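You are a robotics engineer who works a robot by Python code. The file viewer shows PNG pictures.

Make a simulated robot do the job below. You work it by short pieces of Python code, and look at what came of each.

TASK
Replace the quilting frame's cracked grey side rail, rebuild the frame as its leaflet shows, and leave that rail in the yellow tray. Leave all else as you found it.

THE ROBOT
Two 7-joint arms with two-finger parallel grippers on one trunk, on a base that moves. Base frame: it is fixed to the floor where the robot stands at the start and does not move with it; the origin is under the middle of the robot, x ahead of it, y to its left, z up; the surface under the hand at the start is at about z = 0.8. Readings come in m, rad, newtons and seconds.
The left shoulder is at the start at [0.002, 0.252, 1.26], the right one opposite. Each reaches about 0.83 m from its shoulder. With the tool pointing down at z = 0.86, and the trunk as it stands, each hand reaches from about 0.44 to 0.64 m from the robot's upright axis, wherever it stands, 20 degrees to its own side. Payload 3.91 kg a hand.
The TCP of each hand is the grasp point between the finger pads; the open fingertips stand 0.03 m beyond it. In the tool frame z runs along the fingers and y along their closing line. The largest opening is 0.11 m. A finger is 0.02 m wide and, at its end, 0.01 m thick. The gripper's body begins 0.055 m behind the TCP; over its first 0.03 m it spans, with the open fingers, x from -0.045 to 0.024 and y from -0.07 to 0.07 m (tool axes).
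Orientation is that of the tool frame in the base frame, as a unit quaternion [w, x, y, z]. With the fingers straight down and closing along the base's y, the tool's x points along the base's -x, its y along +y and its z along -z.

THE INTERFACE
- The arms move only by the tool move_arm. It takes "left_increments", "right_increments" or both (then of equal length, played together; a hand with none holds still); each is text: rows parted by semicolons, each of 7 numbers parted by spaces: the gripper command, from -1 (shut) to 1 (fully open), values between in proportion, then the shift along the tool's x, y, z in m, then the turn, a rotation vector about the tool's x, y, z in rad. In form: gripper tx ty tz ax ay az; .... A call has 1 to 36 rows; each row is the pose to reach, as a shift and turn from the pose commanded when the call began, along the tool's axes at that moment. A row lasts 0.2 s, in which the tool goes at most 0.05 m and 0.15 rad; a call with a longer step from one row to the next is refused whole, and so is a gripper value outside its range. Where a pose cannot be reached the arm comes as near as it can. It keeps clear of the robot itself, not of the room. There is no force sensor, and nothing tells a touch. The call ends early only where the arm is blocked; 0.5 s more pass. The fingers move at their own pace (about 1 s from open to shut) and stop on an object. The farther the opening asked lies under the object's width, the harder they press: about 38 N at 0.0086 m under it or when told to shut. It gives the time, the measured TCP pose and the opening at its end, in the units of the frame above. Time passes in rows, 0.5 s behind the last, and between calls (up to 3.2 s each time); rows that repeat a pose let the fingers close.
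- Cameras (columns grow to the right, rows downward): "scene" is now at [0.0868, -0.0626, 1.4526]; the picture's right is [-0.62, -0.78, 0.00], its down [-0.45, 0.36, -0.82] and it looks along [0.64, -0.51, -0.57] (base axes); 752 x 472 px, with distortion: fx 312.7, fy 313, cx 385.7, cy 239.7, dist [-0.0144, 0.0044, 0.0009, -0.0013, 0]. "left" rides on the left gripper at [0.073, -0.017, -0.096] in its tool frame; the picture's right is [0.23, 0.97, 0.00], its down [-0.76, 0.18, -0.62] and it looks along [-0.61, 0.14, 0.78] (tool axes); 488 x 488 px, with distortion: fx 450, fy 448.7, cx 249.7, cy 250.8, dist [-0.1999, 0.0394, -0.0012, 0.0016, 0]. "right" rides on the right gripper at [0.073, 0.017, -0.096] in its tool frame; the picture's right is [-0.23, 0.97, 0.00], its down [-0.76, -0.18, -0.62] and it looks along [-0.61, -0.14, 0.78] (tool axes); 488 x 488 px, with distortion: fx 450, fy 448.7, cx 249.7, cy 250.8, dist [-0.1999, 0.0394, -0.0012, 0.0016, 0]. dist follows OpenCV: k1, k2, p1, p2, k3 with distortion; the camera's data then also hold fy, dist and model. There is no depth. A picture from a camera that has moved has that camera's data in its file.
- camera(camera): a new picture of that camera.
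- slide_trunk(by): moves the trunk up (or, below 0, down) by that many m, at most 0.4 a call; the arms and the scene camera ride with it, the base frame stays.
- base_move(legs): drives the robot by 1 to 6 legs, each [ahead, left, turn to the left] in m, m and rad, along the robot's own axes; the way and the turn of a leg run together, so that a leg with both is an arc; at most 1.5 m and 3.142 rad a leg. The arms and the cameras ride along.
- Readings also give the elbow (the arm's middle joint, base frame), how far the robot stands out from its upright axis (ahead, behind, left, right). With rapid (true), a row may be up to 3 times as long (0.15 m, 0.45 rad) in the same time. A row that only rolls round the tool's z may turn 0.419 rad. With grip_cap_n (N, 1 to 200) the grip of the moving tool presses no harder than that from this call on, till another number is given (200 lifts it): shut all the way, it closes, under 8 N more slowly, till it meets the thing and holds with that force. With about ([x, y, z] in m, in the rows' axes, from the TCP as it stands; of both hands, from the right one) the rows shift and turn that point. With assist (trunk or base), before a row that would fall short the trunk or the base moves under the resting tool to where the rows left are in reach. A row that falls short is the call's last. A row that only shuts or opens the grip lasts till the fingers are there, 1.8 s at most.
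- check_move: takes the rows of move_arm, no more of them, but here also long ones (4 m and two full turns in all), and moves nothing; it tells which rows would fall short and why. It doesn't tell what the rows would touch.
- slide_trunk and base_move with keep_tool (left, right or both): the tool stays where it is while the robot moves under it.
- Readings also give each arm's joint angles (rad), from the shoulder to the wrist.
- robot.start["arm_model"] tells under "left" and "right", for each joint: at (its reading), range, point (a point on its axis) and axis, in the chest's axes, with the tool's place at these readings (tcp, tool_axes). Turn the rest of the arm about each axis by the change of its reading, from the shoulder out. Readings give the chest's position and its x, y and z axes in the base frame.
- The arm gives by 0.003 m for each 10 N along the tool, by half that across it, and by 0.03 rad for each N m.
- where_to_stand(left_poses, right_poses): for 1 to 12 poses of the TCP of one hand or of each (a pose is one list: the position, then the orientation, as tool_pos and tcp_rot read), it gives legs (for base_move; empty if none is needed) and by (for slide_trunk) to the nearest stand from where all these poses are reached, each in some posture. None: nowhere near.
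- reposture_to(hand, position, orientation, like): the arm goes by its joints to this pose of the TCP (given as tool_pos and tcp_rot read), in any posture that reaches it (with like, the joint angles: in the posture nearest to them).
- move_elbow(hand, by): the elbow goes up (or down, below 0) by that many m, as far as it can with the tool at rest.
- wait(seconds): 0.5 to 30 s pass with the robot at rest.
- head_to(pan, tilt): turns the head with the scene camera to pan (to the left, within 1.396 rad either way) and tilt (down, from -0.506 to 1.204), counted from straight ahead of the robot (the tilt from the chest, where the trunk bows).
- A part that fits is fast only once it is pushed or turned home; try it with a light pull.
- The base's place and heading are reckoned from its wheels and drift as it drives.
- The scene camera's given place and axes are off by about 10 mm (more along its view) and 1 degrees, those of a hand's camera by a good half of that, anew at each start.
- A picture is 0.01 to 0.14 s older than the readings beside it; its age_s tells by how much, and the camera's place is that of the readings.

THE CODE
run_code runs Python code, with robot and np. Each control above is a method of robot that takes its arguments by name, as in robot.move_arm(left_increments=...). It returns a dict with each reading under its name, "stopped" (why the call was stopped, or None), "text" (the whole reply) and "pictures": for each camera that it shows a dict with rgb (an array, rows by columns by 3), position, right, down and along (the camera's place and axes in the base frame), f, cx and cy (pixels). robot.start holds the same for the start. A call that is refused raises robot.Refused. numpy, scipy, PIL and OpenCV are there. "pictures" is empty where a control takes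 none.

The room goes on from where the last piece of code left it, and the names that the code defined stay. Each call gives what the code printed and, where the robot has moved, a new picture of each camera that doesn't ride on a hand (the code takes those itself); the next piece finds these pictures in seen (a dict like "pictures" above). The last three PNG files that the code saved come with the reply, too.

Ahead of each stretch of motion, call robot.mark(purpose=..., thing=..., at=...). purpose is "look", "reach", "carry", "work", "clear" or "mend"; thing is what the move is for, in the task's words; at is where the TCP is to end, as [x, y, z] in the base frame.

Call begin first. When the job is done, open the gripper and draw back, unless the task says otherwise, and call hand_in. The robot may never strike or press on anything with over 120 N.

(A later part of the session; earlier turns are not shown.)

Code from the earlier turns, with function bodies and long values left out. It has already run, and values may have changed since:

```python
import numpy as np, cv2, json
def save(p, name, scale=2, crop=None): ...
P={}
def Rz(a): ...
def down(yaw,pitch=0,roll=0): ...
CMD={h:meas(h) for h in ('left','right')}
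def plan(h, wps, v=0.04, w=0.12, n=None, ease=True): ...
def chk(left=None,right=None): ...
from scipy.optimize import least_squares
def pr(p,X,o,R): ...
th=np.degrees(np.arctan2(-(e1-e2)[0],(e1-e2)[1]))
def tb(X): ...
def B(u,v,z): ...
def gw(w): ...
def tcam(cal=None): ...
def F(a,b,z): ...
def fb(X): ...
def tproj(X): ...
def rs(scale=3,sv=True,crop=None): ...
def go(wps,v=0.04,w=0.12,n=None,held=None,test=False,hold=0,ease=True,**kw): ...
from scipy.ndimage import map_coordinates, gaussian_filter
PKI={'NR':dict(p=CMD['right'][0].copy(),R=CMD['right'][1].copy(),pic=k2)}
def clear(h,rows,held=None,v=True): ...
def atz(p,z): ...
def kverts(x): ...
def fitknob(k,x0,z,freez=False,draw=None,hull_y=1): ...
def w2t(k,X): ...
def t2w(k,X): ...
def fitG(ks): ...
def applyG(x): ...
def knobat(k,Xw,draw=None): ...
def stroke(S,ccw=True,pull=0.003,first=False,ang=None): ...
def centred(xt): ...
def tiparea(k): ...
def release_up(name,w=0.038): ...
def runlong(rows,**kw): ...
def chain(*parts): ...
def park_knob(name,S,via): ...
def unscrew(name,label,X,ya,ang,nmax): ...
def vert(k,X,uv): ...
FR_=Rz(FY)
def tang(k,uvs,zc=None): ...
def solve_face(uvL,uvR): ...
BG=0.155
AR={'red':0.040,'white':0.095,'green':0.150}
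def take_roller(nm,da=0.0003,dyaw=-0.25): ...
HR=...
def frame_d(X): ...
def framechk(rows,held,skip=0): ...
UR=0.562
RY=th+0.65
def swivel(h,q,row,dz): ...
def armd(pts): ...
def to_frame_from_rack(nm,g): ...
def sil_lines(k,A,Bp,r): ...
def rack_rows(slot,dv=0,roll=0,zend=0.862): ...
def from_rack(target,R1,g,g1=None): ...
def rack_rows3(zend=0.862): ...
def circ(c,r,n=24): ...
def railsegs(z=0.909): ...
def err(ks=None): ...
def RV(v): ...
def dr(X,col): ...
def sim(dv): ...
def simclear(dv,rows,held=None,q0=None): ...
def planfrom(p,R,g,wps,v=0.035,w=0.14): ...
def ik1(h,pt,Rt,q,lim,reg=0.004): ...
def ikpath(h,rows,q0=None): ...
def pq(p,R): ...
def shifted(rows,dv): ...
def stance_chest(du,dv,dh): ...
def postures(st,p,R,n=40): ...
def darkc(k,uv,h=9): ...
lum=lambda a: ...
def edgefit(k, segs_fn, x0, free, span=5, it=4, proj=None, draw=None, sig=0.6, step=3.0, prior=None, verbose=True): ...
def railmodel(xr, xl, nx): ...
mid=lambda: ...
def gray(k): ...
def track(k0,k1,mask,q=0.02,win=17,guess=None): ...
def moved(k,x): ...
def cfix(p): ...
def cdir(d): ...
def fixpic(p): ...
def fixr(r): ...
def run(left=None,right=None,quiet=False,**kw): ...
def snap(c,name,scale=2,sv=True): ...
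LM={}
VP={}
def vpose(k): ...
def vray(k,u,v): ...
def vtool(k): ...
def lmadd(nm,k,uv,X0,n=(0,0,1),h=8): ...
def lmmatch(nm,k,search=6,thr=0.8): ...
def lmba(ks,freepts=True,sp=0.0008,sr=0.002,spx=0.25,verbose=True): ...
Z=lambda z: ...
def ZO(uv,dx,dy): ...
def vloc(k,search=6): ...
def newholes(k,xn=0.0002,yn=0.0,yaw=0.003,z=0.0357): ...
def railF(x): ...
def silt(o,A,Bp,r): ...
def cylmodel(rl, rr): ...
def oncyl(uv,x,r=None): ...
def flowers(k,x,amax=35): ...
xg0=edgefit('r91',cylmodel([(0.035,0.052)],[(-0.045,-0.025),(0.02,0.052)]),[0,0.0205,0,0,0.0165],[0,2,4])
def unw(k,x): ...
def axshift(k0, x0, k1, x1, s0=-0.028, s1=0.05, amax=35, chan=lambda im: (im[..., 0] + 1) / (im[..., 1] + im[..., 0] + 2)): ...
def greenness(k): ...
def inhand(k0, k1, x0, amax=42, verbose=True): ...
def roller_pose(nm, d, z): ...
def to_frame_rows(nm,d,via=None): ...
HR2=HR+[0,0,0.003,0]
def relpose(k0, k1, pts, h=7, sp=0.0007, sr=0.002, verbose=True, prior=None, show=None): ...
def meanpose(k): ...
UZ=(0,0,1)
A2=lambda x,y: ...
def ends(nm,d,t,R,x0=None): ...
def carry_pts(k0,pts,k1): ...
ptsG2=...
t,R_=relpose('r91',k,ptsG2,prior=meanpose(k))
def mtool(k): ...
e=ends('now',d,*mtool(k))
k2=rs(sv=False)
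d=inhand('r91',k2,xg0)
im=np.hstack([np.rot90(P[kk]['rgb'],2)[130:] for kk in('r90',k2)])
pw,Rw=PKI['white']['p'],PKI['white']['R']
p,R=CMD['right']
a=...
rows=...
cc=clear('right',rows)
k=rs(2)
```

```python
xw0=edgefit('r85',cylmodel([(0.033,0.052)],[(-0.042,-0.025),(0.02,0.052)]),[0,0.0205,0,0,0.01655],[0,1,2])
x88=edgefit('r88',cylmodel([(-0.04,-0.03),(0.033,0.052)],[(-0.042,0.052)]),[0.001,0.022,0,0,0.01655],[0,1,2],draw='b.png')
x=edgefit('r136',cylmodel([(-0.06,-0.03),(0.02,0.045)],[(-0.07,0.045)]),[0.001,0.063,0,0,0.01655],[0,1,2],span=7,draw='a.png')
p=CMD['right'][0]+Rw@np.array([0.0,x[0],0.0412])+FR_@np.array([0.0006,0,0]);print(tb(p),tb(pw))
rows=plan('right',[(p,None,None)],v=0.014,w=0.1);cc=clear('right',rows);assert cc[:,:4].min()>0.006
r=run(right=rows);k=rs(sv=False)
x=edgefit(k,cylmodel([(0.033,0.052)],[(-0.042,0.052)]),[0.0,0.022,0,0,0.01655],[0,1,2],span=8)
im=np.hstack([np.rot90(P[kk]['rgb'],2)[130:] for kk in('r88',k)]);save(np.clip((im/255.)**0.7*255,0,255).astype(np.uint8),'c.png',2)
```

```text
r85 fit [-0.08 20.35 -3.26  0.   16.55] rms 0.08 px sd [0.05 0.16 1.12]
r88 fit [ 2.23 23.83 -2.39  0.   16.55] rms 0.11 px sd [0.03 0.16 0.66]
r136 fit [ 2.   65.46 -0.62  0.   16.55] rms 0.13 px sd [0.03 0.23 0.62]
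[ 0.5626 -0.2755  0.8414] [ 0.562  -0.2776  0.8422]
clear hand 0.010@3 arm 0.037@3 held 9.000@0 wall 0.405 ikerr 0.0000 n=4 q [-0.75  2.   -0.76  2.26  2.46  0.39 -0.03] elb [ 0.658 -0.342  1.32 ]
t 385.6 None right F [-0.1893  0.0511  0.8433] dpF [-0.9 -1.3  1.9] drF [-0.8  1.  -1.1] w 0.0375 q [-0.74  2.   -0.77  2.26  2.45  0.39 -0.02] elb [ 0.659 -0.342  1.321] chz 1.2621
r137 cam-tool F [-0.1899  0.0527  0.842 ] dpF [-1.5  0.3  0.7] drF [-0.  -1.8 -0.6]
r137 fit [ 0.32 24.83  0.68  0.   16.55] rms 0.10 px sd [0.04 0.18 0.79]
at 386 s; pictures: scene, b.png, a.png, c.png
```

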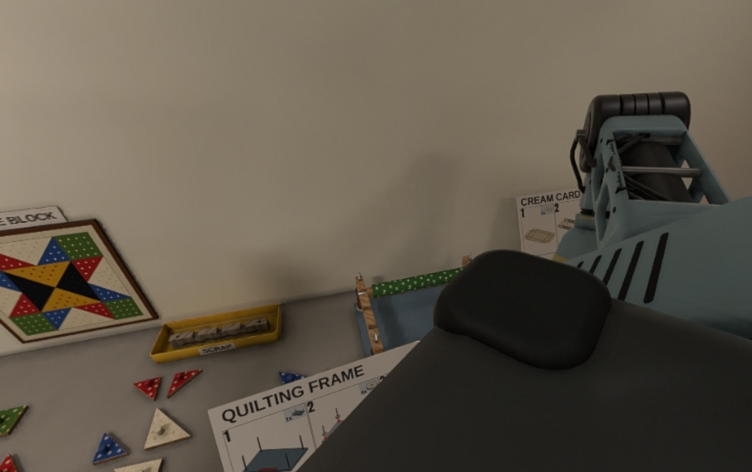

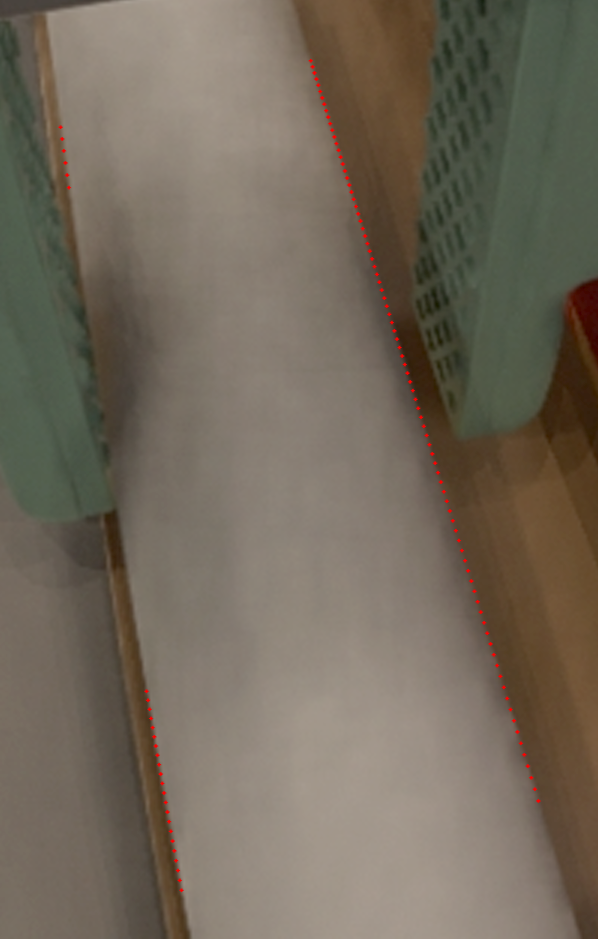

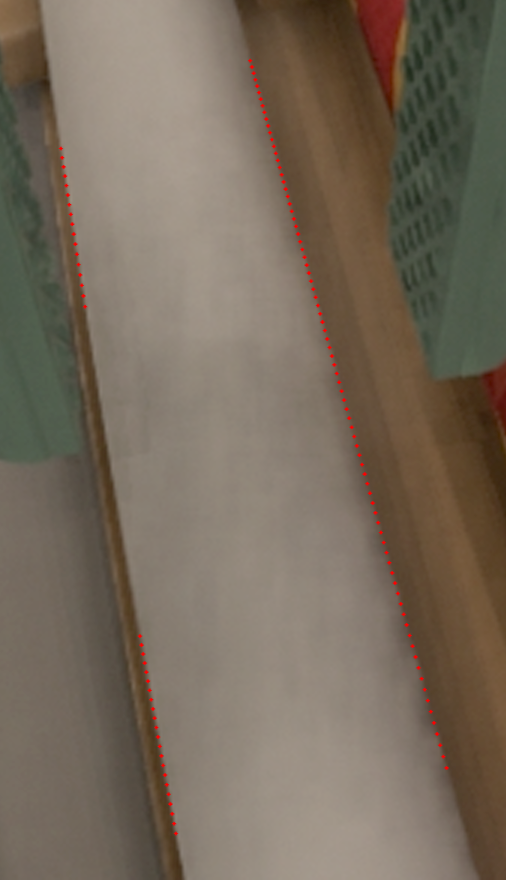

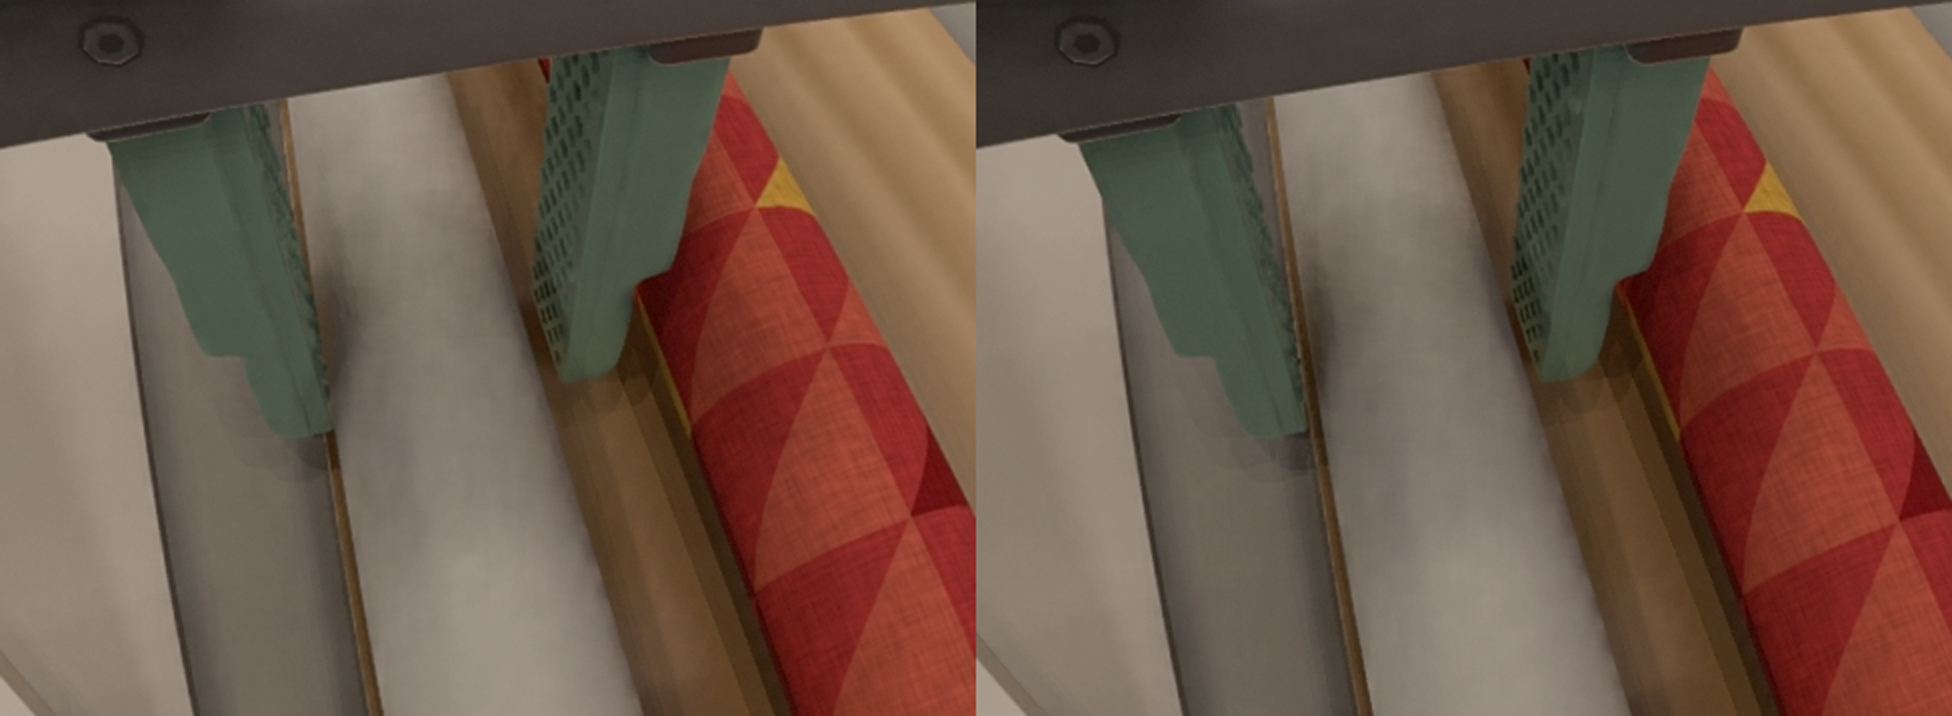

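```python
p=CMD['right'][0]+Rw@np.array([0.0,0.0003,0.0025])
r=run(right=[(p,Rw,gw(0.0375)),(p,Rw,-1),(p,Rw,-1)]);kg=rs(sv=False)
xg_=edgefit(kg,cylmodel([(0.033,0.052)],[(-0.042,-0.025),(0.02,0.052)]),[0.0,0.022,0,0,0.01655],[0,1,2],span=6)
x87=edgefit('r87',cylmodel([(0.033,0.052)],[(-0.042,-0.025),(0.02,0.052)]),[0.0,0.0205,0,0,0.01655],[0,1,2],span=6)
VP['r87']=meanpose('r87')
def redplane(k,uv):
    o,d=vray(k,*uv);A=B(0.562,-0.3236,0.8187);e=Rz(RY)@[1,0,0];w=o-A;wp=w-(w@e)*e;dp=d-(d@e)*e;a=dp@dp;b=wp@dp;t=(-b-np.sqrt(b*b-a*(wp@wp-0.01655**2)))/a;X=o+t*d;n=(X-A)-((X-A)@e)*e;return uv,X,n/np.linalg.norm(n)
im=np.hstack([np.rot90(P[kk]['rgb'],2)[130:] for kk in('r87',kg)]);save(np.clip((im/255.)**0.7*255,0,255).astype(np.uint8),'c.png',2)
def weave(k,x):
    im,ss,an=flowers(k,x);g=np.log(im.sum(2)+1);g=gaussian_filter(g,(1.5,1.5))-gaussian_filter(g,(12,12));return g
ims=[weave(kk,x) for kk,x in(('r85',xw0),('r87',x87),(kg,xg_))];save(np.clip(np.hstack(ims)[520:]*4000+128,0,255).astype(np.uint8)[...,None].repeat(3,2),'a.png',2)
```

```text
t 386.5 None right F [-0.1893  0.0541  0.8422] dpF [-0.9  0.9  3.2] drF [-0.8  1.  -1.1] w 0.0309 q [-0.75  2.   -0.75  2.26  2.47  0.39 -0.03] elb [ 0.658 -0.343  1.316] chz 1.2621
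r138 cam-tool F [-0.1893  0.0529  0.8388] dpF [-0.9 -0.3 -0.1] drF [-0.1 -0.4 -2.3]
r138 fit [-0.02 21.12 -0.84  0.   16.55] rms 0.13 px sd [0.05 0.18 1.03]
r87 fit [-0.06 20.18 -2.87  0.   16.55] rms 0.08 px sd [0.05 0.16 0.95]
at 387 s; pictures: scene, c.png, a.png
```

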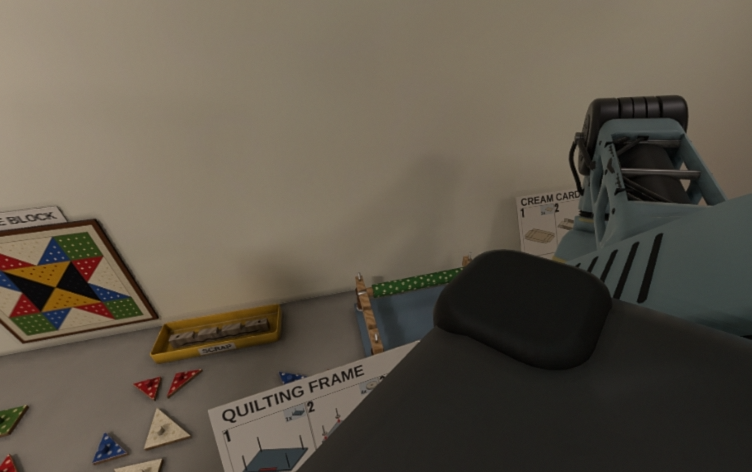

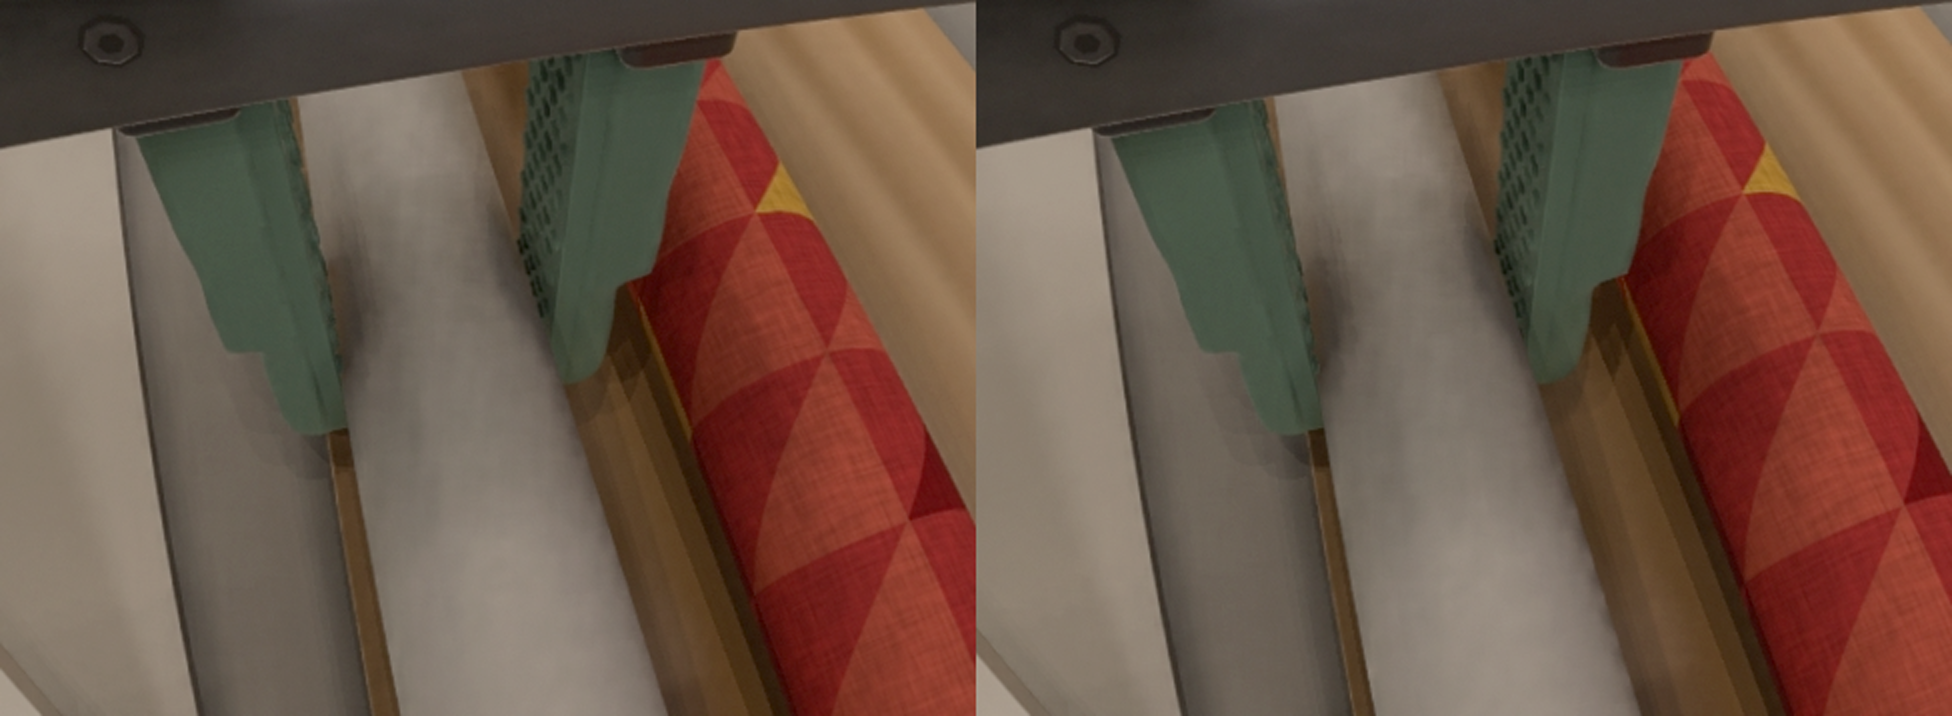

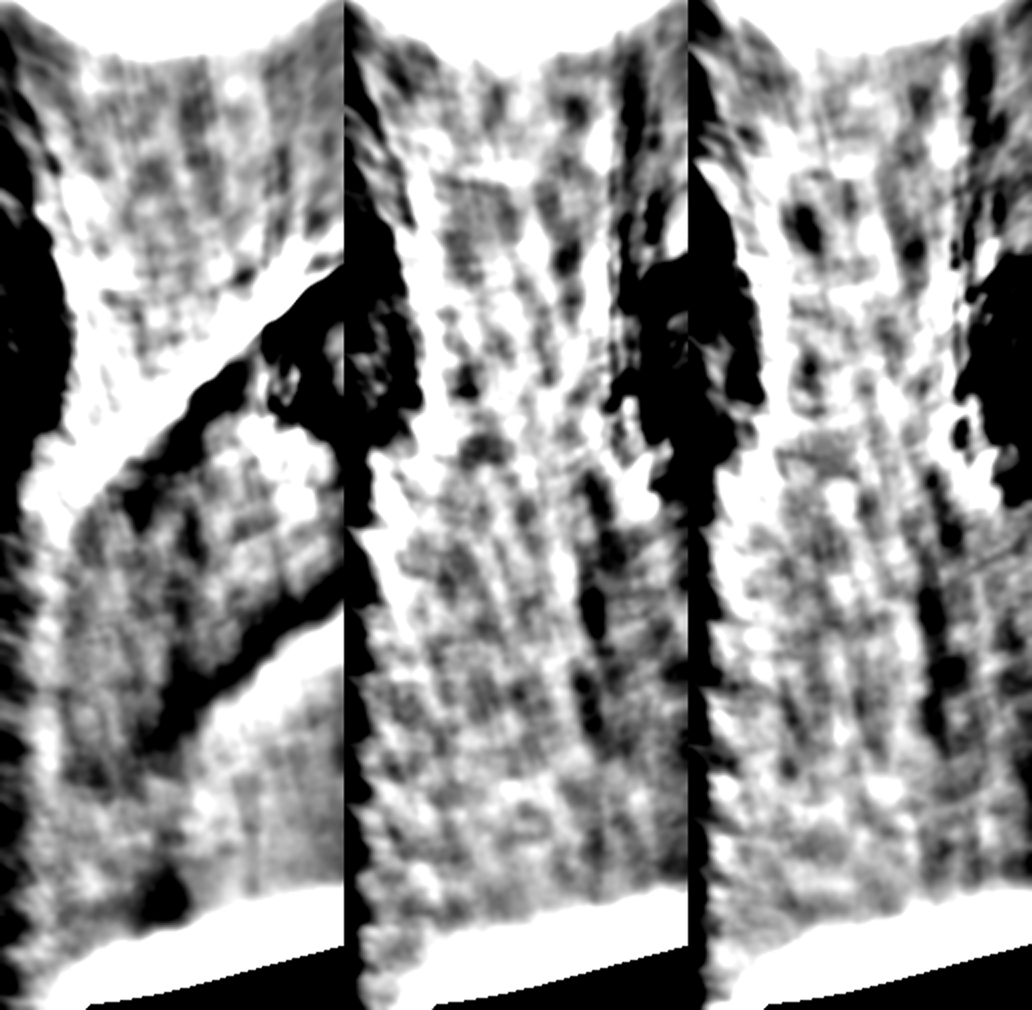

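```python
ptsW=[redplane('r87',A2(*q)) for q in[(757,212),(828,351),(910,518),(697,437),(760,593),(778,172),(715,102),(925,440),(760,270),(830,430)]]+[(A2(*q),Z(z),UZ) for q,z in[((125,200),.803),((150,450),.803),((185,680),.803),((345,540),.802),((365,680),.802),((950,45),.802)]]
t1,R1=relpose('r87',kg,ptsW,h=9,prior=meanpose(kg),sp=0.0012)
t0,R0w=vtool('r87');cw=t0+R0w@np.array([0,0,0.0203]);ew=R0w@np.array([1,0,0])
print('roller ref point in the new tool frame',R1.T@(cw-t1)*1e3,'axis',R1.T@ew*1e3)
dxw=float(((cw-t1)@ew));print(dxw)
robot.mark(purpose="carry", thing="white roller", at=F(AR['white'],BG,0.923).tolist())
p,R=CMD['right'];rows=plan('right',[(p+[0,0,0.024]+B(0,-0.001,0),None,None)],v=0.008,w=0.1);cc=clear('right',rows,HR2);assert cc[:,:4].min()>0.006
r=run(right=rows);k=rs(sv=False);xw=edgefit(k,cylmodel([(0.033,0.052)],[(-0.042,-0.025),(0.02,0.052)]),[0.0,0.021,0,0,0.01655],[0,1,2],span=6)
```

```text
r138 n 16 / 16 tool F [-189.85   52.13  840.64] rot [180.   -1.  -13.4] corr [-1.1 -1.8  0.1  5.7 -1.7  0.7] sd [0.2 0.2 0.1 1.4 1.7 0.9] res [0.1  0.12 0.07 0.23 0.2  0.08 0.23 0.07 0.3  0.32 0.06 0.06 0.06 0.58 0.4  0.09] fit [2.  1.1 5.  1.9 2.  1.7 3.  0.  0.8 1.  1.4 1.2 1.2 5.6 5.7 1.4]
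roller ref point in the new tool frame [-0.6889 -1.4962 17.1329] axis [999.9886  -0.0706   4.7825]
-0.0006068008470948446
clear hand 0.010@0 arm 0.036@0 held 0.031@0 wall 0.405 ikerr 0.0000 n=5 q [-0.65  2.06 -0.86  2.31  2.4   0.38  0.03] elb [ 0.656 -0.336  1.343]
t 387.8 None right F [-0.1886  0.0518  0.8639] dpF [-0.2 -0.4  0.9] drF [-0.6 -1.  -1.3] w 0.0309 q [-0.64  2.06 -0.87  2.32  2.4   0.39  0.04] elb [ 0.657 -0.335  1.345] chz 1.2621
r139 cam-tool F [-0.1894  0.052   0.8638] dpF [-1.  -0.2  0.8] drF [ 2.9 -2.  -2.5]
r139 fit [-0.02 21.08 -1.51  0.   16.55] rms 0.11 px sd [0.06 0.16 1.43]
at 388 s; pictures: scene
```

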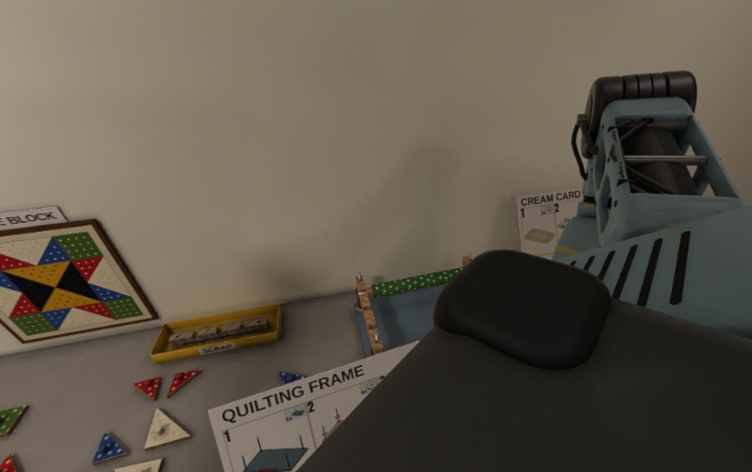

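```python
vert87=[(757,212),(828,351),(910,518),(697,437),(760,593),(778,172),(715,102),(925,440)]
def redfit(k0,k1,q0s,init):
    # red roller's pattern in the tool frame, in two pictures: shift along x, y, z, and its own turn
    ch=lambda k:np.clip(gaussian_filter(np.log(P[k]['rgb'][...,1]+3.0),0.7)*110-280,0,255).astype(np.uint8)
    q0=np.array([A2(*q) for q in q0s],np.float32)[:,None];q1,s,_=cv2.calcOpticalFlowPyrLK(ch(k0),ch(k1),q0,None,winSize=(17,17),maxLevel=2,criteria=(3,50,0.001));q0=q0[:,0].astype(float);q1=q1[:,0].astype(float)
    t0,R0w=vtool(k0);X=np.array([R0w.T@(redplane(k0,u)[1]-t0) for u in q0]);A=R0w.T@(B(0.562,-0.3236,0.8187)-t0)
    f=lambda d:np.r_[(tproj((RV([d[3],d[4],d[5]])@(X-A).T).T+A+d[:3])-q1).ravel()/0.2,d[4]/0.003,d[5]/0.003]
    s=least_squares(f,np.zeros(6),loss='soft_l1',x_scale=1e-3);print(k0,k1,(s.x*1e3).round(2),'sd',(np.sqrt(np.diag(np.linalg.inv(s.jac.T@s.jac)))*1e3).round(2),'at the white roller dx %.2f'%((s.x[0]+np.cross(s.x[3:],np.array([0,0,0.02])-A)[0])*1e3),(s.fun[:-2]*0.2).round(1))
for k1 in('r88','r137','r138'): redfit('r87',k1,vert87,None)
```

```text
r87 r88 [ 0.43  0.63 -1.76 -2.54  7.42  3.81] sd [0.13 0.18 0.19 8.63 5.67 2.96] at the white roller dx 0.27 [-0.1 -0.   0.1 -0.2  0.  -0.7  0.6  0.1 -0.4  0.2 -0.2 -0.4  9.3  3.8  0.   0.5]
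r87 r137 [ 1.02 -1.44 -0.75 -2.79  4.41  6.32] sd [0.13 0.16 0.2  7.26 4.1  2.47] at the white roller dx 0.73 [-0.1 -0.3  0.1 -0.2  0.  -0.4  0.6  0.2 -0.2  0.3 -0.1 -0.2  5.3  1.1 -0.1  0.2]
r87 r138 [-0.   -0.59 -4.41 -8.88  0.8   0.22] sd [0.08 0.15 0.12 7.85 2.26 1.51] at the white roller dx -0.01 [ 0.  -0.   0.1 -0.1 -0.1 -0.4  0.5  0.1 -0.3 -0.  -0.   0.2 -0.2 -0.1  0.2  1.2]
at 388 s; pictures: none, as the robot has not moved
```

```python
dw=np.array([-0.00015,0,0.0007,0.0012,0,0])
p,R=CMD['right'];u,v,z=tb(p)
rows=to_frame_rows('white',dw,via=[(B(UR,v-0.008,0.892),Rw,None)]);cc=clear('right',rows,HR2);framechk(rows,HR2);chk(right=rows);print(cc[:,:3].round(3).T)
assert cc[:,:4].min()>0.01
r=run(right=rows);k=rs(sv=False);xw=edgefit(k,cylmodel([(0.033,0.052)],[(-0.042,-0.025),(0.02,0.052)]),[0.0,0.021,0,0,0.01655],[0,1,2],span=6)
im=np.vstack([np.hstack([np.rot90(P[kk]['rgb'],2)[130:] for kk in ks]) for ks in(('r83',k),('r85','r84'))]);save(np.clip((im/255.)**0.7*255,0,255).astype(np.uint8),'a.png',2)
```

```text
clear hand 0.017@0 arm 0.048@0 held 0.037@0 wall 0.116 ikerr 0.0002 n=25 q [ 0.52  1.37 -0.51  1.72  1.37 -1.49 -0.72] elb [ 0.624 -0.382  1.196]
frame [ 0.011  0.011  0.012  0.012  0.013  0.015  0.021  0.017  0.017  0.022  0.013  0.011  0.015  0.018  0.019  0.02   0.021  0.022  0.023  0.023  0.023
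  0.023  0.019  0.01  -0.005]
every row is in reach
[[0.017 0.024 0.042 0.06  0.078 0.097 0.109 0.114 0.118 0.12  0.12  0.122 0.127 0.127 0.12  0.117 0.116 0.118 0.119 0.122 0.13  0.142 0.147 0.151
  0.151]
 [0.048 0.06  0.074 0.088 0.103 0.117 0.126 0.131 0.138 0.142 0.142 0.144 0.151 0.152 0.148 0.145 0.145 0.147 0.149 0.149 0.149 0.143 0.125 0.104
  0.097]
 [0.037 0.047 0.068 0.09  0.111 0.132 0.147 0.151 0.147 0.145 0.139 0.134 0.133 0.141 0.156 0.165 0.166 0.159 0.147 0.131 0.102 0.079 0.081 0.099
  0.096]]
t 393.4 None right F [0.0937 0.1542 0.9772] dpF [-1.3 -0.7  0.5] drF [-3.7 -4.7 -3.3] w 0.0308 q [ 0.56  1.39 -0.56  1.74  1.38 -1.48 -0.7 ] elb [ 0.624 -0.383  1.2  ] chz 1.2621
r140 cam-tool F [0.0949 0.1549 0.9768] dpF [-0.1  0.   0.1] drF [-3.6 -4.3 -3.6]
r140 fit [-0.13 22.55  0.93  0.   16.55] rms 0.10 px sd [0.05 0.16 1.08]
at 393 s; pictures: scene, a.png
```

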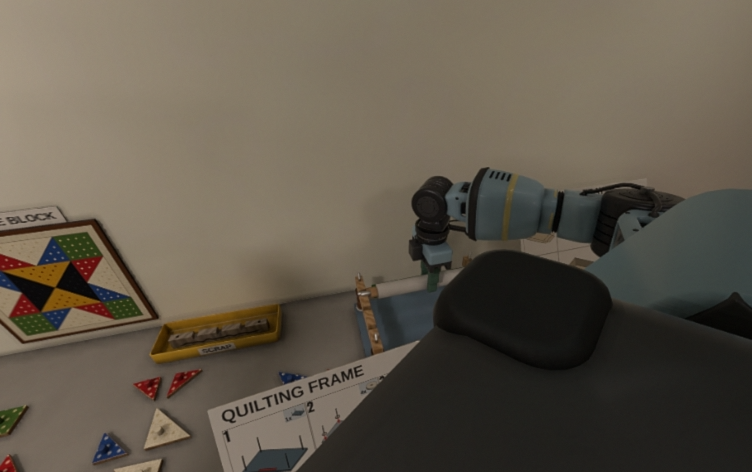

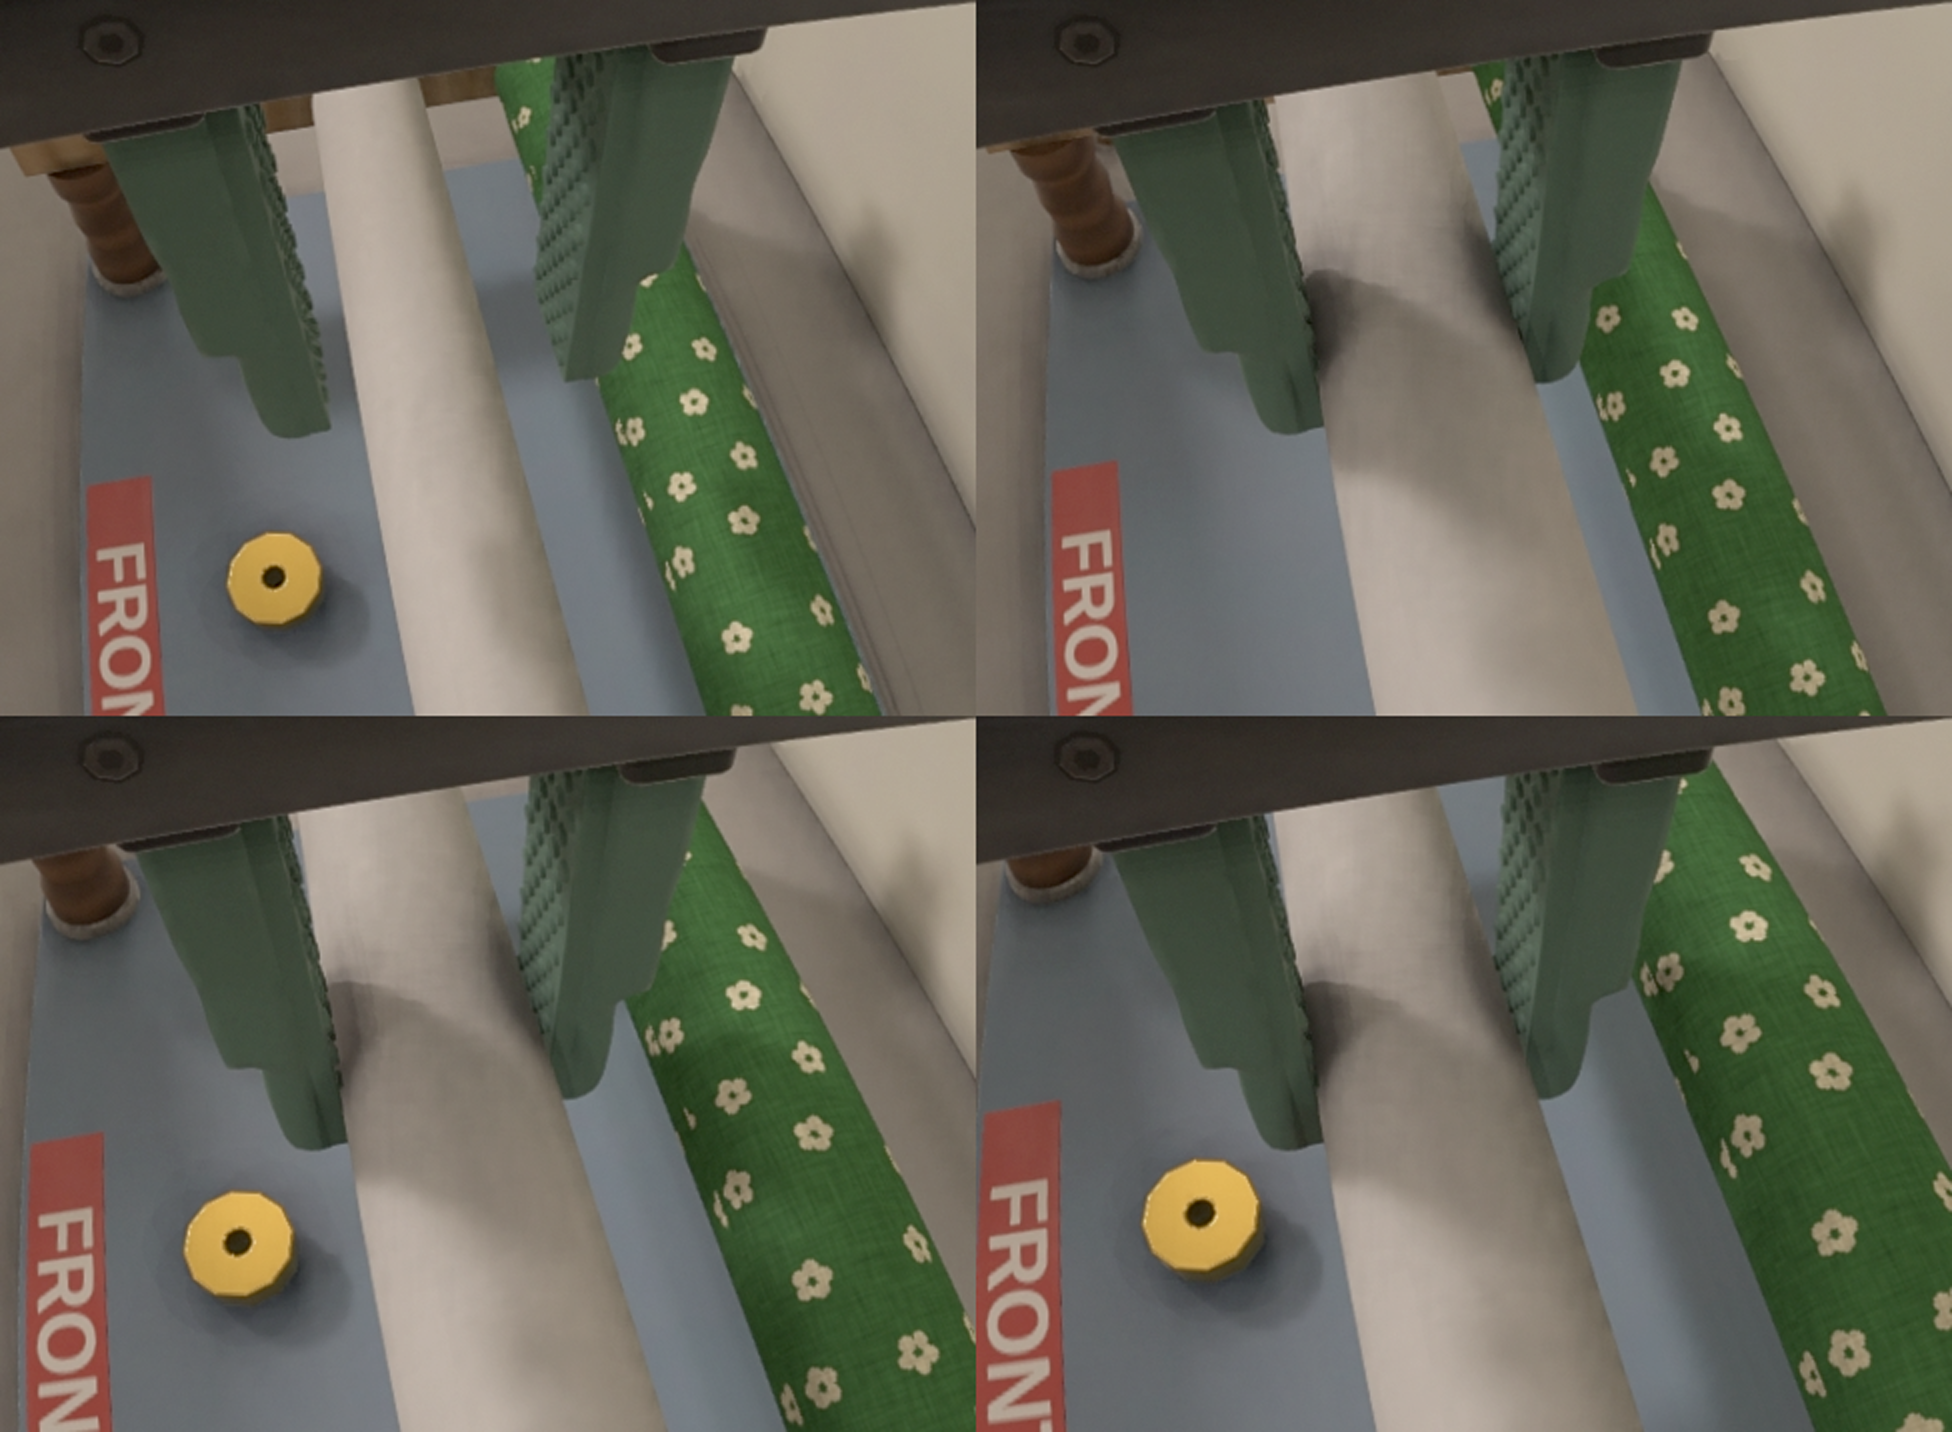

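```python
cm=lambda:cylmodel([(0.028,0.054)],[(-0.043,-0.02),(0.012,0.054)])
for kk in('r84','r85','r86','r87','r138','r139','r140'):
    edgefit(kk,cm(),[-0.00005,0.021,-0.003,0,0.01655],[1,3],span=5,step=1.5)
for kk in('r85','r139','r140'): edgefit(kk,cm(),[-0.00005,0.021,-0.003,0,0.01655],[0,1,2,3],span=5,step=1.5,draw='a.png')
for kk in('r83','r84','r85'): VP[kk]=meanpose(kk)
zl=0.815
ptsL=[(A2(*q),Z(z),UZ) for q,z in[((90,487),zl),((150,478),zl),((105,553),zl),((135,553),zl),((115,590),zl),((135,605),zl),((110,640),zl),((140,650),zl),((115,690),zl),((145,690),zl),((83,400),zl),((100,285),.817),((128,297),.817),((790,185),.80),((870,330),.80),((950,480),.80)]]
for kk in('r85','r84','r140'): t,R=relpose('r83',kk,ptsL,prior=meanpose(kk))
for kk in('r83','r85','r84'):
    uv=darkc(kk,pr(P[kk],LM['nNL']['X'],*VP[kk])[0],10);print(kk,(fb(vtool(kk)[0])*1e3).round(1),'nut',fb((lambda o,d:o+d*(LM['nNL']['X'][2]-o[2])/d[2])(*vray(kk,*uv))))
```

```text
r84 fit [-0.05 20.2  -3.    1.76 16.55] rms 0.12 px sd [0.14 3.89]
r85 fit [-0.05 20.2  -3.   -0.22 16.55] rms 0.14 px sd [0.12 3.51]
r86 fit [-0.05 20.25 -3.   -1.91 16.55] rms 0.21 px sd [0.16 3.93]
r87 fit [-0.05 20.17 -3.    1.02 16.55] rms 0.15 px sd [0.11 2.64]
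r138 fit [-0.05 21.19 -3.    9.15 16.55] rms 0.34 px sd [0.11 2.93]
r139 fit [-0.05 21.23 -3.    5.31 16.55] rms 0.28 px sd [0.17 4.09]
r140 fit [-0.05 22.15 -3.   16.71 16.55] rms 0.24 px sd [0.11 3.13]
r85 fit [ 0.02 19.88 -5.43  9.71 16.55] rms 0.10 px sd [0.08 0.39 2.01 9.34]
r139 fit [ 0.03 20.9  -2.56  4.26 16.55] rms 0.14 px sd [0.08 0.4  2.   9.53]
r140 fit [-0.01 22.01 -1.64 12.13 16.55] rms 0.10 px sd [0.08 0.39 1.98 9.35]
r85 n 15 / 16 tool F [ 94.92 155.13 941.17] rot [ 1.2 -1.  -1.3] corr [-0.4 -0.2  0.3 -0.8 -2.9  2.1] sd [0.4 0.3 0.3 1.5 1.5 1.2] res [ 0.07  0.14  0.04  0.07  0.06  0.07  0.05  0.05  0.04  0.05  0.29  0.19  0.41  0.17  0.21 -1.  ] fit [0.4 0.5 0.4 0.3 0.3 0.4 0.3 0.2 0.4 0.3 0.2 0.8 1.6 1.1 0. ]
r84 n 15 / 16 tool F [ 93.96 154.63 923.22] rot [-0.1 -1.9 -2.8] corr [-0.3 -0.2 -0.3 -1.7 -3.   1.8] sd [0.4 0.3 0.3 1.6 1.4 1.1] res [ 0.22  0.18  0.05  0.07  0.07  0.07  0.06  0.06  0.06  0.06  0.28  0.2   0.35  0.16  0.21 -1.  ] fit [0.6 1.  0.3 0.2 0.3 0.3 0.2 0.3 0.2 0.4 3.3 0.4 2.6 0.9 0.1]
r140 n 16 / 16 tool F [ 93.54 154.69 976.53] rot [-4.5 -3.7 -3.7] corr [-0.3  0.3 -0.4 -0.6  1.   3.5] sd [0.4 0.3 0.2 1.3 1.3 1.1] res [0.11 0.12 0.05 0.05 0.06 0.05 0.04 0.04 0.03 0.04 0.22 0.22 0.35 0.16 0.15 0.1 ] fit [0.8 0.5 0.2 0.7 0.2 0.1 0.1 0.4 0.2 0.3 0.1 0.4 1.1 0.3 0.1 0.3]
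r83 [ 94.8 155.6 986.4] nut [0.0436 0.1637 0.8306]
r85 [ 94.9 155.1 941.2] nut [0.0436 0.1636 0.8306]
r84 [ 94.  154.6 923.2] nut [0.0436 0.1636 0.8306]
at 393 s; pictures: a.png
```

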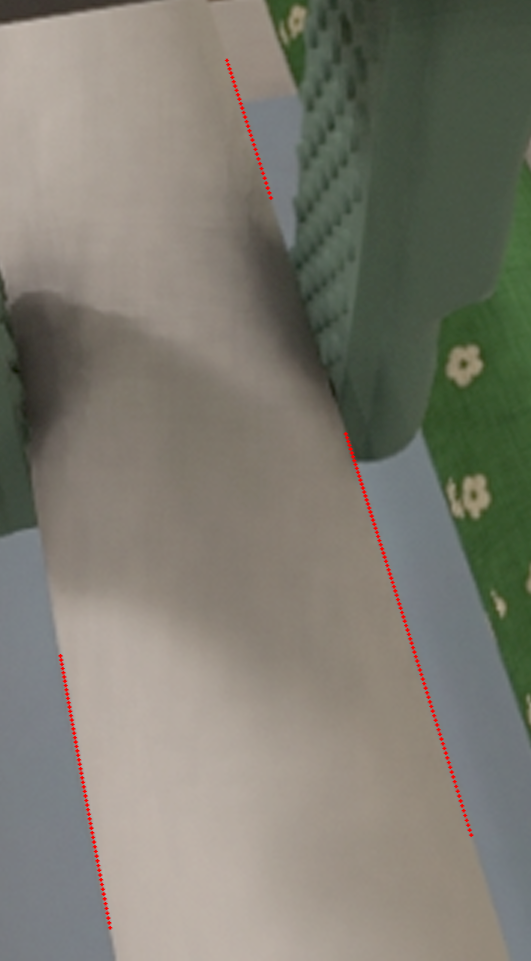

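```python
dw=np.array([-0.00015,0,0.0017,0.0007,0.008,0])
ends('orig',np.zeros(6),*vtool('r84'));ends('orig',np.zeros(6),*vtool('r85'));ends('now',dw,*vtool('r140'))
p,R=CMD['right'];p=p+FR_@np.array([0.0008,0.0001,0]);R=RV(FR_@[0,0,0.002])@R
r=go([(atz(p,0.96),R,None),(atz(p,0.946),None,None)],v=0.01,held=HR2);k=rs(sv=False)
t,R_=relpose('r83',k,ptsL,prior=meanpose(k));ends('now',dw,t,R_);edgefit(k,cm(),[-0.00005,0.021,-0.003,0,0.01655],[1,3],span=5,step=1.5);
```

```text
orig axis at right rail, grip, left rail [array([ 94. ,  -0.4, 902.7]), array([ 94. , 154.6, 902.7]), array([ 94. , 299.6, 902.7])]
orig axis at right rail, grip, left rail [array([ 95.2,   0.2, 920.5]), array([ 94.9, 155.2, 920.7]), array([ 94.7, 300.2, 920.8])]
now axis at right rail, grip, left rail [array([ 93.4,  -0.3, 953.8]), array([ 93.6, 154.7, 954.3]), array([ 93.9, 299.7, 954.8])]
clear hand 0.151@0 arm 0.084@4 held 0.090@4 wall 0.115 ikerr 0.0000 n=5 q [ 0.53  1.35 -0.58  1.69  1.34 -1.43 -0.73] elb [ 0.625 -0.378  1.186]
t 394.7 None right F [0.0943 0.1553 0.9467] dpF [-1.5  0.3  0.7] drF [-3.7 -4.7 -5.3] w 0.0308 q [ 0.52  1.35 -0.58  1.7   1.34 -1.43 -0.71] elb [ 0.623 -0.376  1.189] chz 1.2621
r141 cam-tool F [0.0943 0.1556 0.9461] dpF [-1.5  0.7  0.1] drF [-3.3 -3.5 -5.5]
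r141 n 15 / 16 tool F [ 94.02 155.09 946.04] rot [-4.4 -4.9 -3.7] corr [-0.2 -0.3 -0.3 -1.1 -0.5  3.4] sd [0.4 0.3 0.3 1.5 1.2 1.2] res [ 0.08  0.09  0.04  0.07  0.05  0.07  0.05  0.05  0.04  0.06  0.28  0.17  0.29  0.13  0.17 -1.  ] fit [0.6 0.4 0.2 0.1 0.1 0.4 0.1 0.2 0.1 0.3 0.1 0.8 1.6 0.4 0.2]
now axis at right rail, grip, left rail [array([ 93.9,   0.1, 923.3]), array([ 94.1, 155.1, 923.8]), array([ 94.4, 300.2, 924.4])]
r141 fit [-0.05 22.16 -3.   13.04 16.55] rms 0.22 px sd [0.12 3.62]
at 395 s; pictures: scene
```

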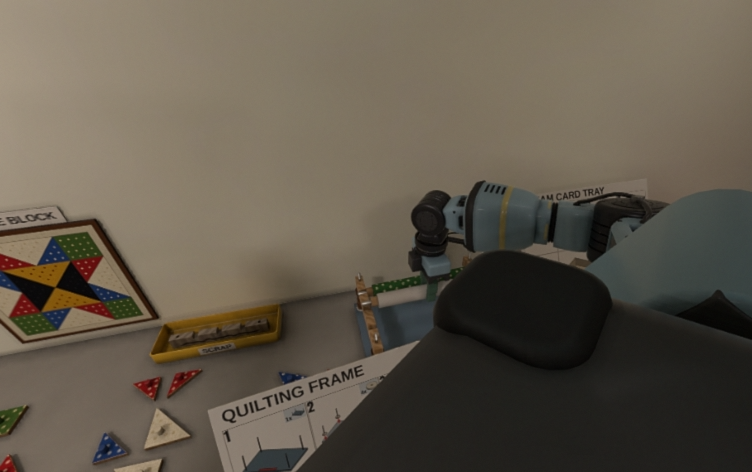

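```python
p,R=CMD['right'];p=p+FR_@np.array([0.0003,0,0])
r=go([(atz(p,0.935),None,None)],v=0.003);k=rs(sv=False)
t,R_=relpose('r83',k,ptsL,prior=meanpose(k));e=ends('now',dw,t,R_);x=edgefit(k,cm(),[-0.00005,0.021,-0.003,0,0.01655],[1,3],span=5,step=1.5)
assert abs(t[2]-0.935)<0.001 and abs(x[3]-0.014)<0.015 and abs(x[1]-0.0221)<0.0008
r=go([(atz(p,0.9243),None,None)],v=0.004);k=rs(sv=False)
t,R_=relpose('r83',k,ptsL,prior=meanpose(k));e=ends('now',dw,t,R_);x=edgefit(k,cm(),[-0.00005,0.021,-0.003,0,0.01655],[1,3],span=5,step=1.5)
```

```text
clear hand 0.156@0 arm 0.079@4 held 9.000@0 wall 0.115 ikerr 0.0000 n=5 q [ 0.52  1.33 -0.59  1.67  1.33 -1.41 -0.73] elb [ 0.625 -0.376  1.181]
t 396.1 None right F [0.0954 0.1538 0.9343] dpF [-0.7 -1.1 -0.7] drF [-2.1 -6.  -5.3] w 0.0308 q [ 0.51  1.34 -0.59  1.69  1.33 -1.4  -0.72] elb [ 0.625 -0.375  1.183] chz 1.2621
r142 cam-tool F [0.0923 0.156  0.9349] dpF [-3.8  1.1 -0.1] drF [-2.8 -2.2 -4.6]
r142 n 15 / 16 tool F [ 93.97 154.59 934.54] rot [-2.8 -6.6 -3. ] corr [ 0.  -0.4 -0.1 -1.  -2.3  3.7] sd [0.4 0.3 0.3 1.5 1.4 1.3] res [ 0.11  0.13  0.05  0.07  0.07  0.08  0.05  0.06  0.05  0.05  0.32  0.23  0.49  0.1   0.16 -1.  ] fit [0.9 0.4 0.4 0.4 0.2 0.3 0.1 0.5 0.1 0.6 0.2 1.4 0.9 0.6 0.1]
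now axis at right rail, grip, left rail [array([ 94. ,  -0.3, 911.5]), array([ 94.1, 154.7, 912.3]), array([ 94.3, 299.7, 913.1])]
r142 fit [-0.05 22.26 -3.   11.09 16.55] rms 0.24 px sd [0.14 3.92]
clear hand 0.159@0 arm 0.074@3 held 9.000@0 wall 0.115 ikerr 0.0000 n=4 q [ 0.51  1.32 -0.6   1.66  1.32 -1.39 -0.74] elb [ 0.625 -0.374  1.176]
t 397.3 None right F [0.0951 0.1537 0.927 ] dpF [-1.  -1.2  2.7] drF [-3.2  2.5 -2.5] w 0.0308 q [ 0.51  1.32 -0.6   1.66  1.32 -1.4  -0.74] elb [ 0.624 -0.375  1.175] chz 1.2622
r143 cam-tool F [0.0946 0.1555 0.9258] dpF [-1.5  0.5  1.5] drF [-1.4  2.  -2.3]
r143 n 15 / 16 tool F [ 94.89 154.51 925.16] rot [-2.7  1.4 -0.4] corr [ 0.2 -0.2 -1.2 -0.6 -0.7  3.7] sd [0.4 0.3 0.3 1.5 1.2 1.3] res [ 0.12  0.12  0.05  0.08  0.06  0.08  0.06  0.05  0.06  0.06  0.4   0.29  0.4   0.14  0.18 -1.  ] fit [1.  0.6 0.5 0.5 0.2 0.6 0.3 0.4 0.3 0.5 0.2 0.5 1.6 0.5 0.5]
now axis at right rail, grip, left rail [array([ 95.1,  -0.4, 902.1]), array([ 94.9, 154.6, 903. ]), array([ 94.6, 299.6, 903.7])]
r143 fit [-0.05 22.3  -3.   11.14 16.55] rms 0.23 px sd [0.16 4.4 ]
at 397 s; pictures: scene
```

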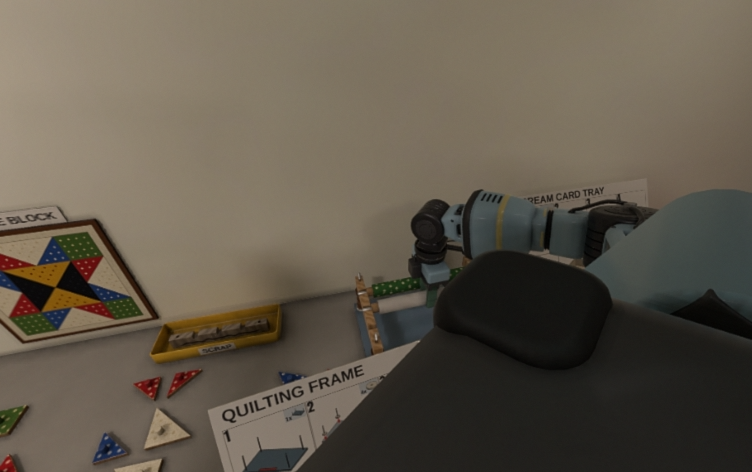

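```python
robot.mark(purpose="clear", thing="white roller", at=F(0.095,0.155,0.97).tolist())
r=run(right=[(*CMD['right'],gw(0.037))]);k=rs(sv=False);t,R_=relpose('r83',k,ptsL,prior=meanpose(k));x=edgefit(k,cm(),[-0.00005,0.021,-0.003,0,0.01655],[0,1,3],span=6,step=1.5)
ends('free',np.array([0,x[0],x[1]-0.0202,0,x[3],0]),t,R_)
robot.mark(purpose="reach", thing="red roller", at=PKI['red']['p'].tolist())
pw,Rw=PKI['red']['p'],PKI['red']['R'];p,R=CMD['right']
a=plan('right',[(atz(p,0.965),None,None),(B(0.825,-0.22,0.992),down(th+80),None),(B(0.76,-0.32,0.992),down(th+52),None),(B(0.67,-0.37,0.98),down(th+15),None),(B(0.59,-0.355,0.945),Rw,gw(0.04))],v=0.035,w=0.14)
rows=chain(a,lambda:plan('right',[(pw+B(0,-0.005,0.06),Rw,None),(pw+[0,0,0.038],Rw,None)],v=0.024,w=0.1))
cc=clear('right',rows);framechk(rows,HR[4:5]);chk(right=rows);assert cc[:,:4].min()>0.008
r=run(right=rows);k=rs(sv=False)
im=np.vstack([np.hstack([np.rot90(P[kk]['rgb'],2)[130:] for kk in ks]) for ks in((k,'r75'),('r76','r77'))]);save(np.clip((im/255.)**0.7*255,0,255).astype(np.uint8),'a.png',2)
for kk in('r74','r75','r76','r77'): print(kk,fb(mtool(kk)[0]))
```

```text
t 398.0 None right F [0.0961 0.1552 0.9252] dpF [-0.   0.3  0.9] drF [-2.8 -0.4 -2.5] w 0.0365 q [ 0.5   1.32 -0.6   1.66  1.32 -1.4  -0.73] elb [ 0.624 -0.375  1.175] chz 1.2621
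r144 cam-tool F [0.0952 0.1558 0.925 ] dpF [-0.9  0.8  0.7] drF [-1.2  1.3 -2.1]
r144 n 15 / 16 tool F [ 95.2  155.24 923.9 ] rot [-2.9 -0.9 -0.9] corr [-0.4 -0.1 -1.1 -1.2 -1.1  3.2] sd [0.4 0.3 0.3 1.5 1.3 1.3] res [ 0.23  0.13  0.05  0.07  0.07  0.08  0.05  0.06  0.05  0.06  0.33  0.28  0.46  0.11  0.17 -1.  ] fit [0.5 1.1 0.5 0.6 0.3 0.3 0.3 0.3 0.3 0.7 0.3 0.5 2.4 0.7 0.4]
r144 fit [ 0.24 20.58 -3.   14.17 16.55] rms 0.33 px sd [0.02 0.16 3.98]
free axis at right rail, grip, left rail [array([ 95.3,   0.2, 901.3]), array([ 95. , 155.2, 903. ]), array([ 94.7, 300.2, 904.7])]
clear hand 0.048@19 arm 0.061@19 held 9.000@0 wall 0.115 ikerr 0.0002 n=20 q [ 0.79  2.01 -1.9   2.33  0.79 -0.53  1.32] elb [ 0.509 -0.452  1.345]
frame [-0.016 -0.002  0.012  0.02   0.02   0.02   0.02   0.019  0.018  0.024  0.042  0.063  0.089  0.117  0.123  0.123  0.124  0.128  0.126  0.125]
every row is in reach
t 402.5 None right F [-0.1915  0.0049  0.8797] dpF [-1.3  0.6  0.2] drF [-2.  -0.2 -5.4] w 0.0395 q [ 0.68  2.   -1.82  2.34  0.73 -0.5   1.41] elb [ 0.524 -0.443  1.351] chz 1.262
r145 cam-tool F [-0.1919  0.0059  0.8784] dpF [-1.7  1.6 -1.1] drF [-0.5  0.2 -3.2]
r74 [0.0451 0.0099 1.0209]
r75 [0.0402 0.1552 1.0016]
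r76 [0.0399 0.155  0.9238]
r77 [0.0404 0.1545 0.9412]
at 402 s; pictures: scene, a.png
```

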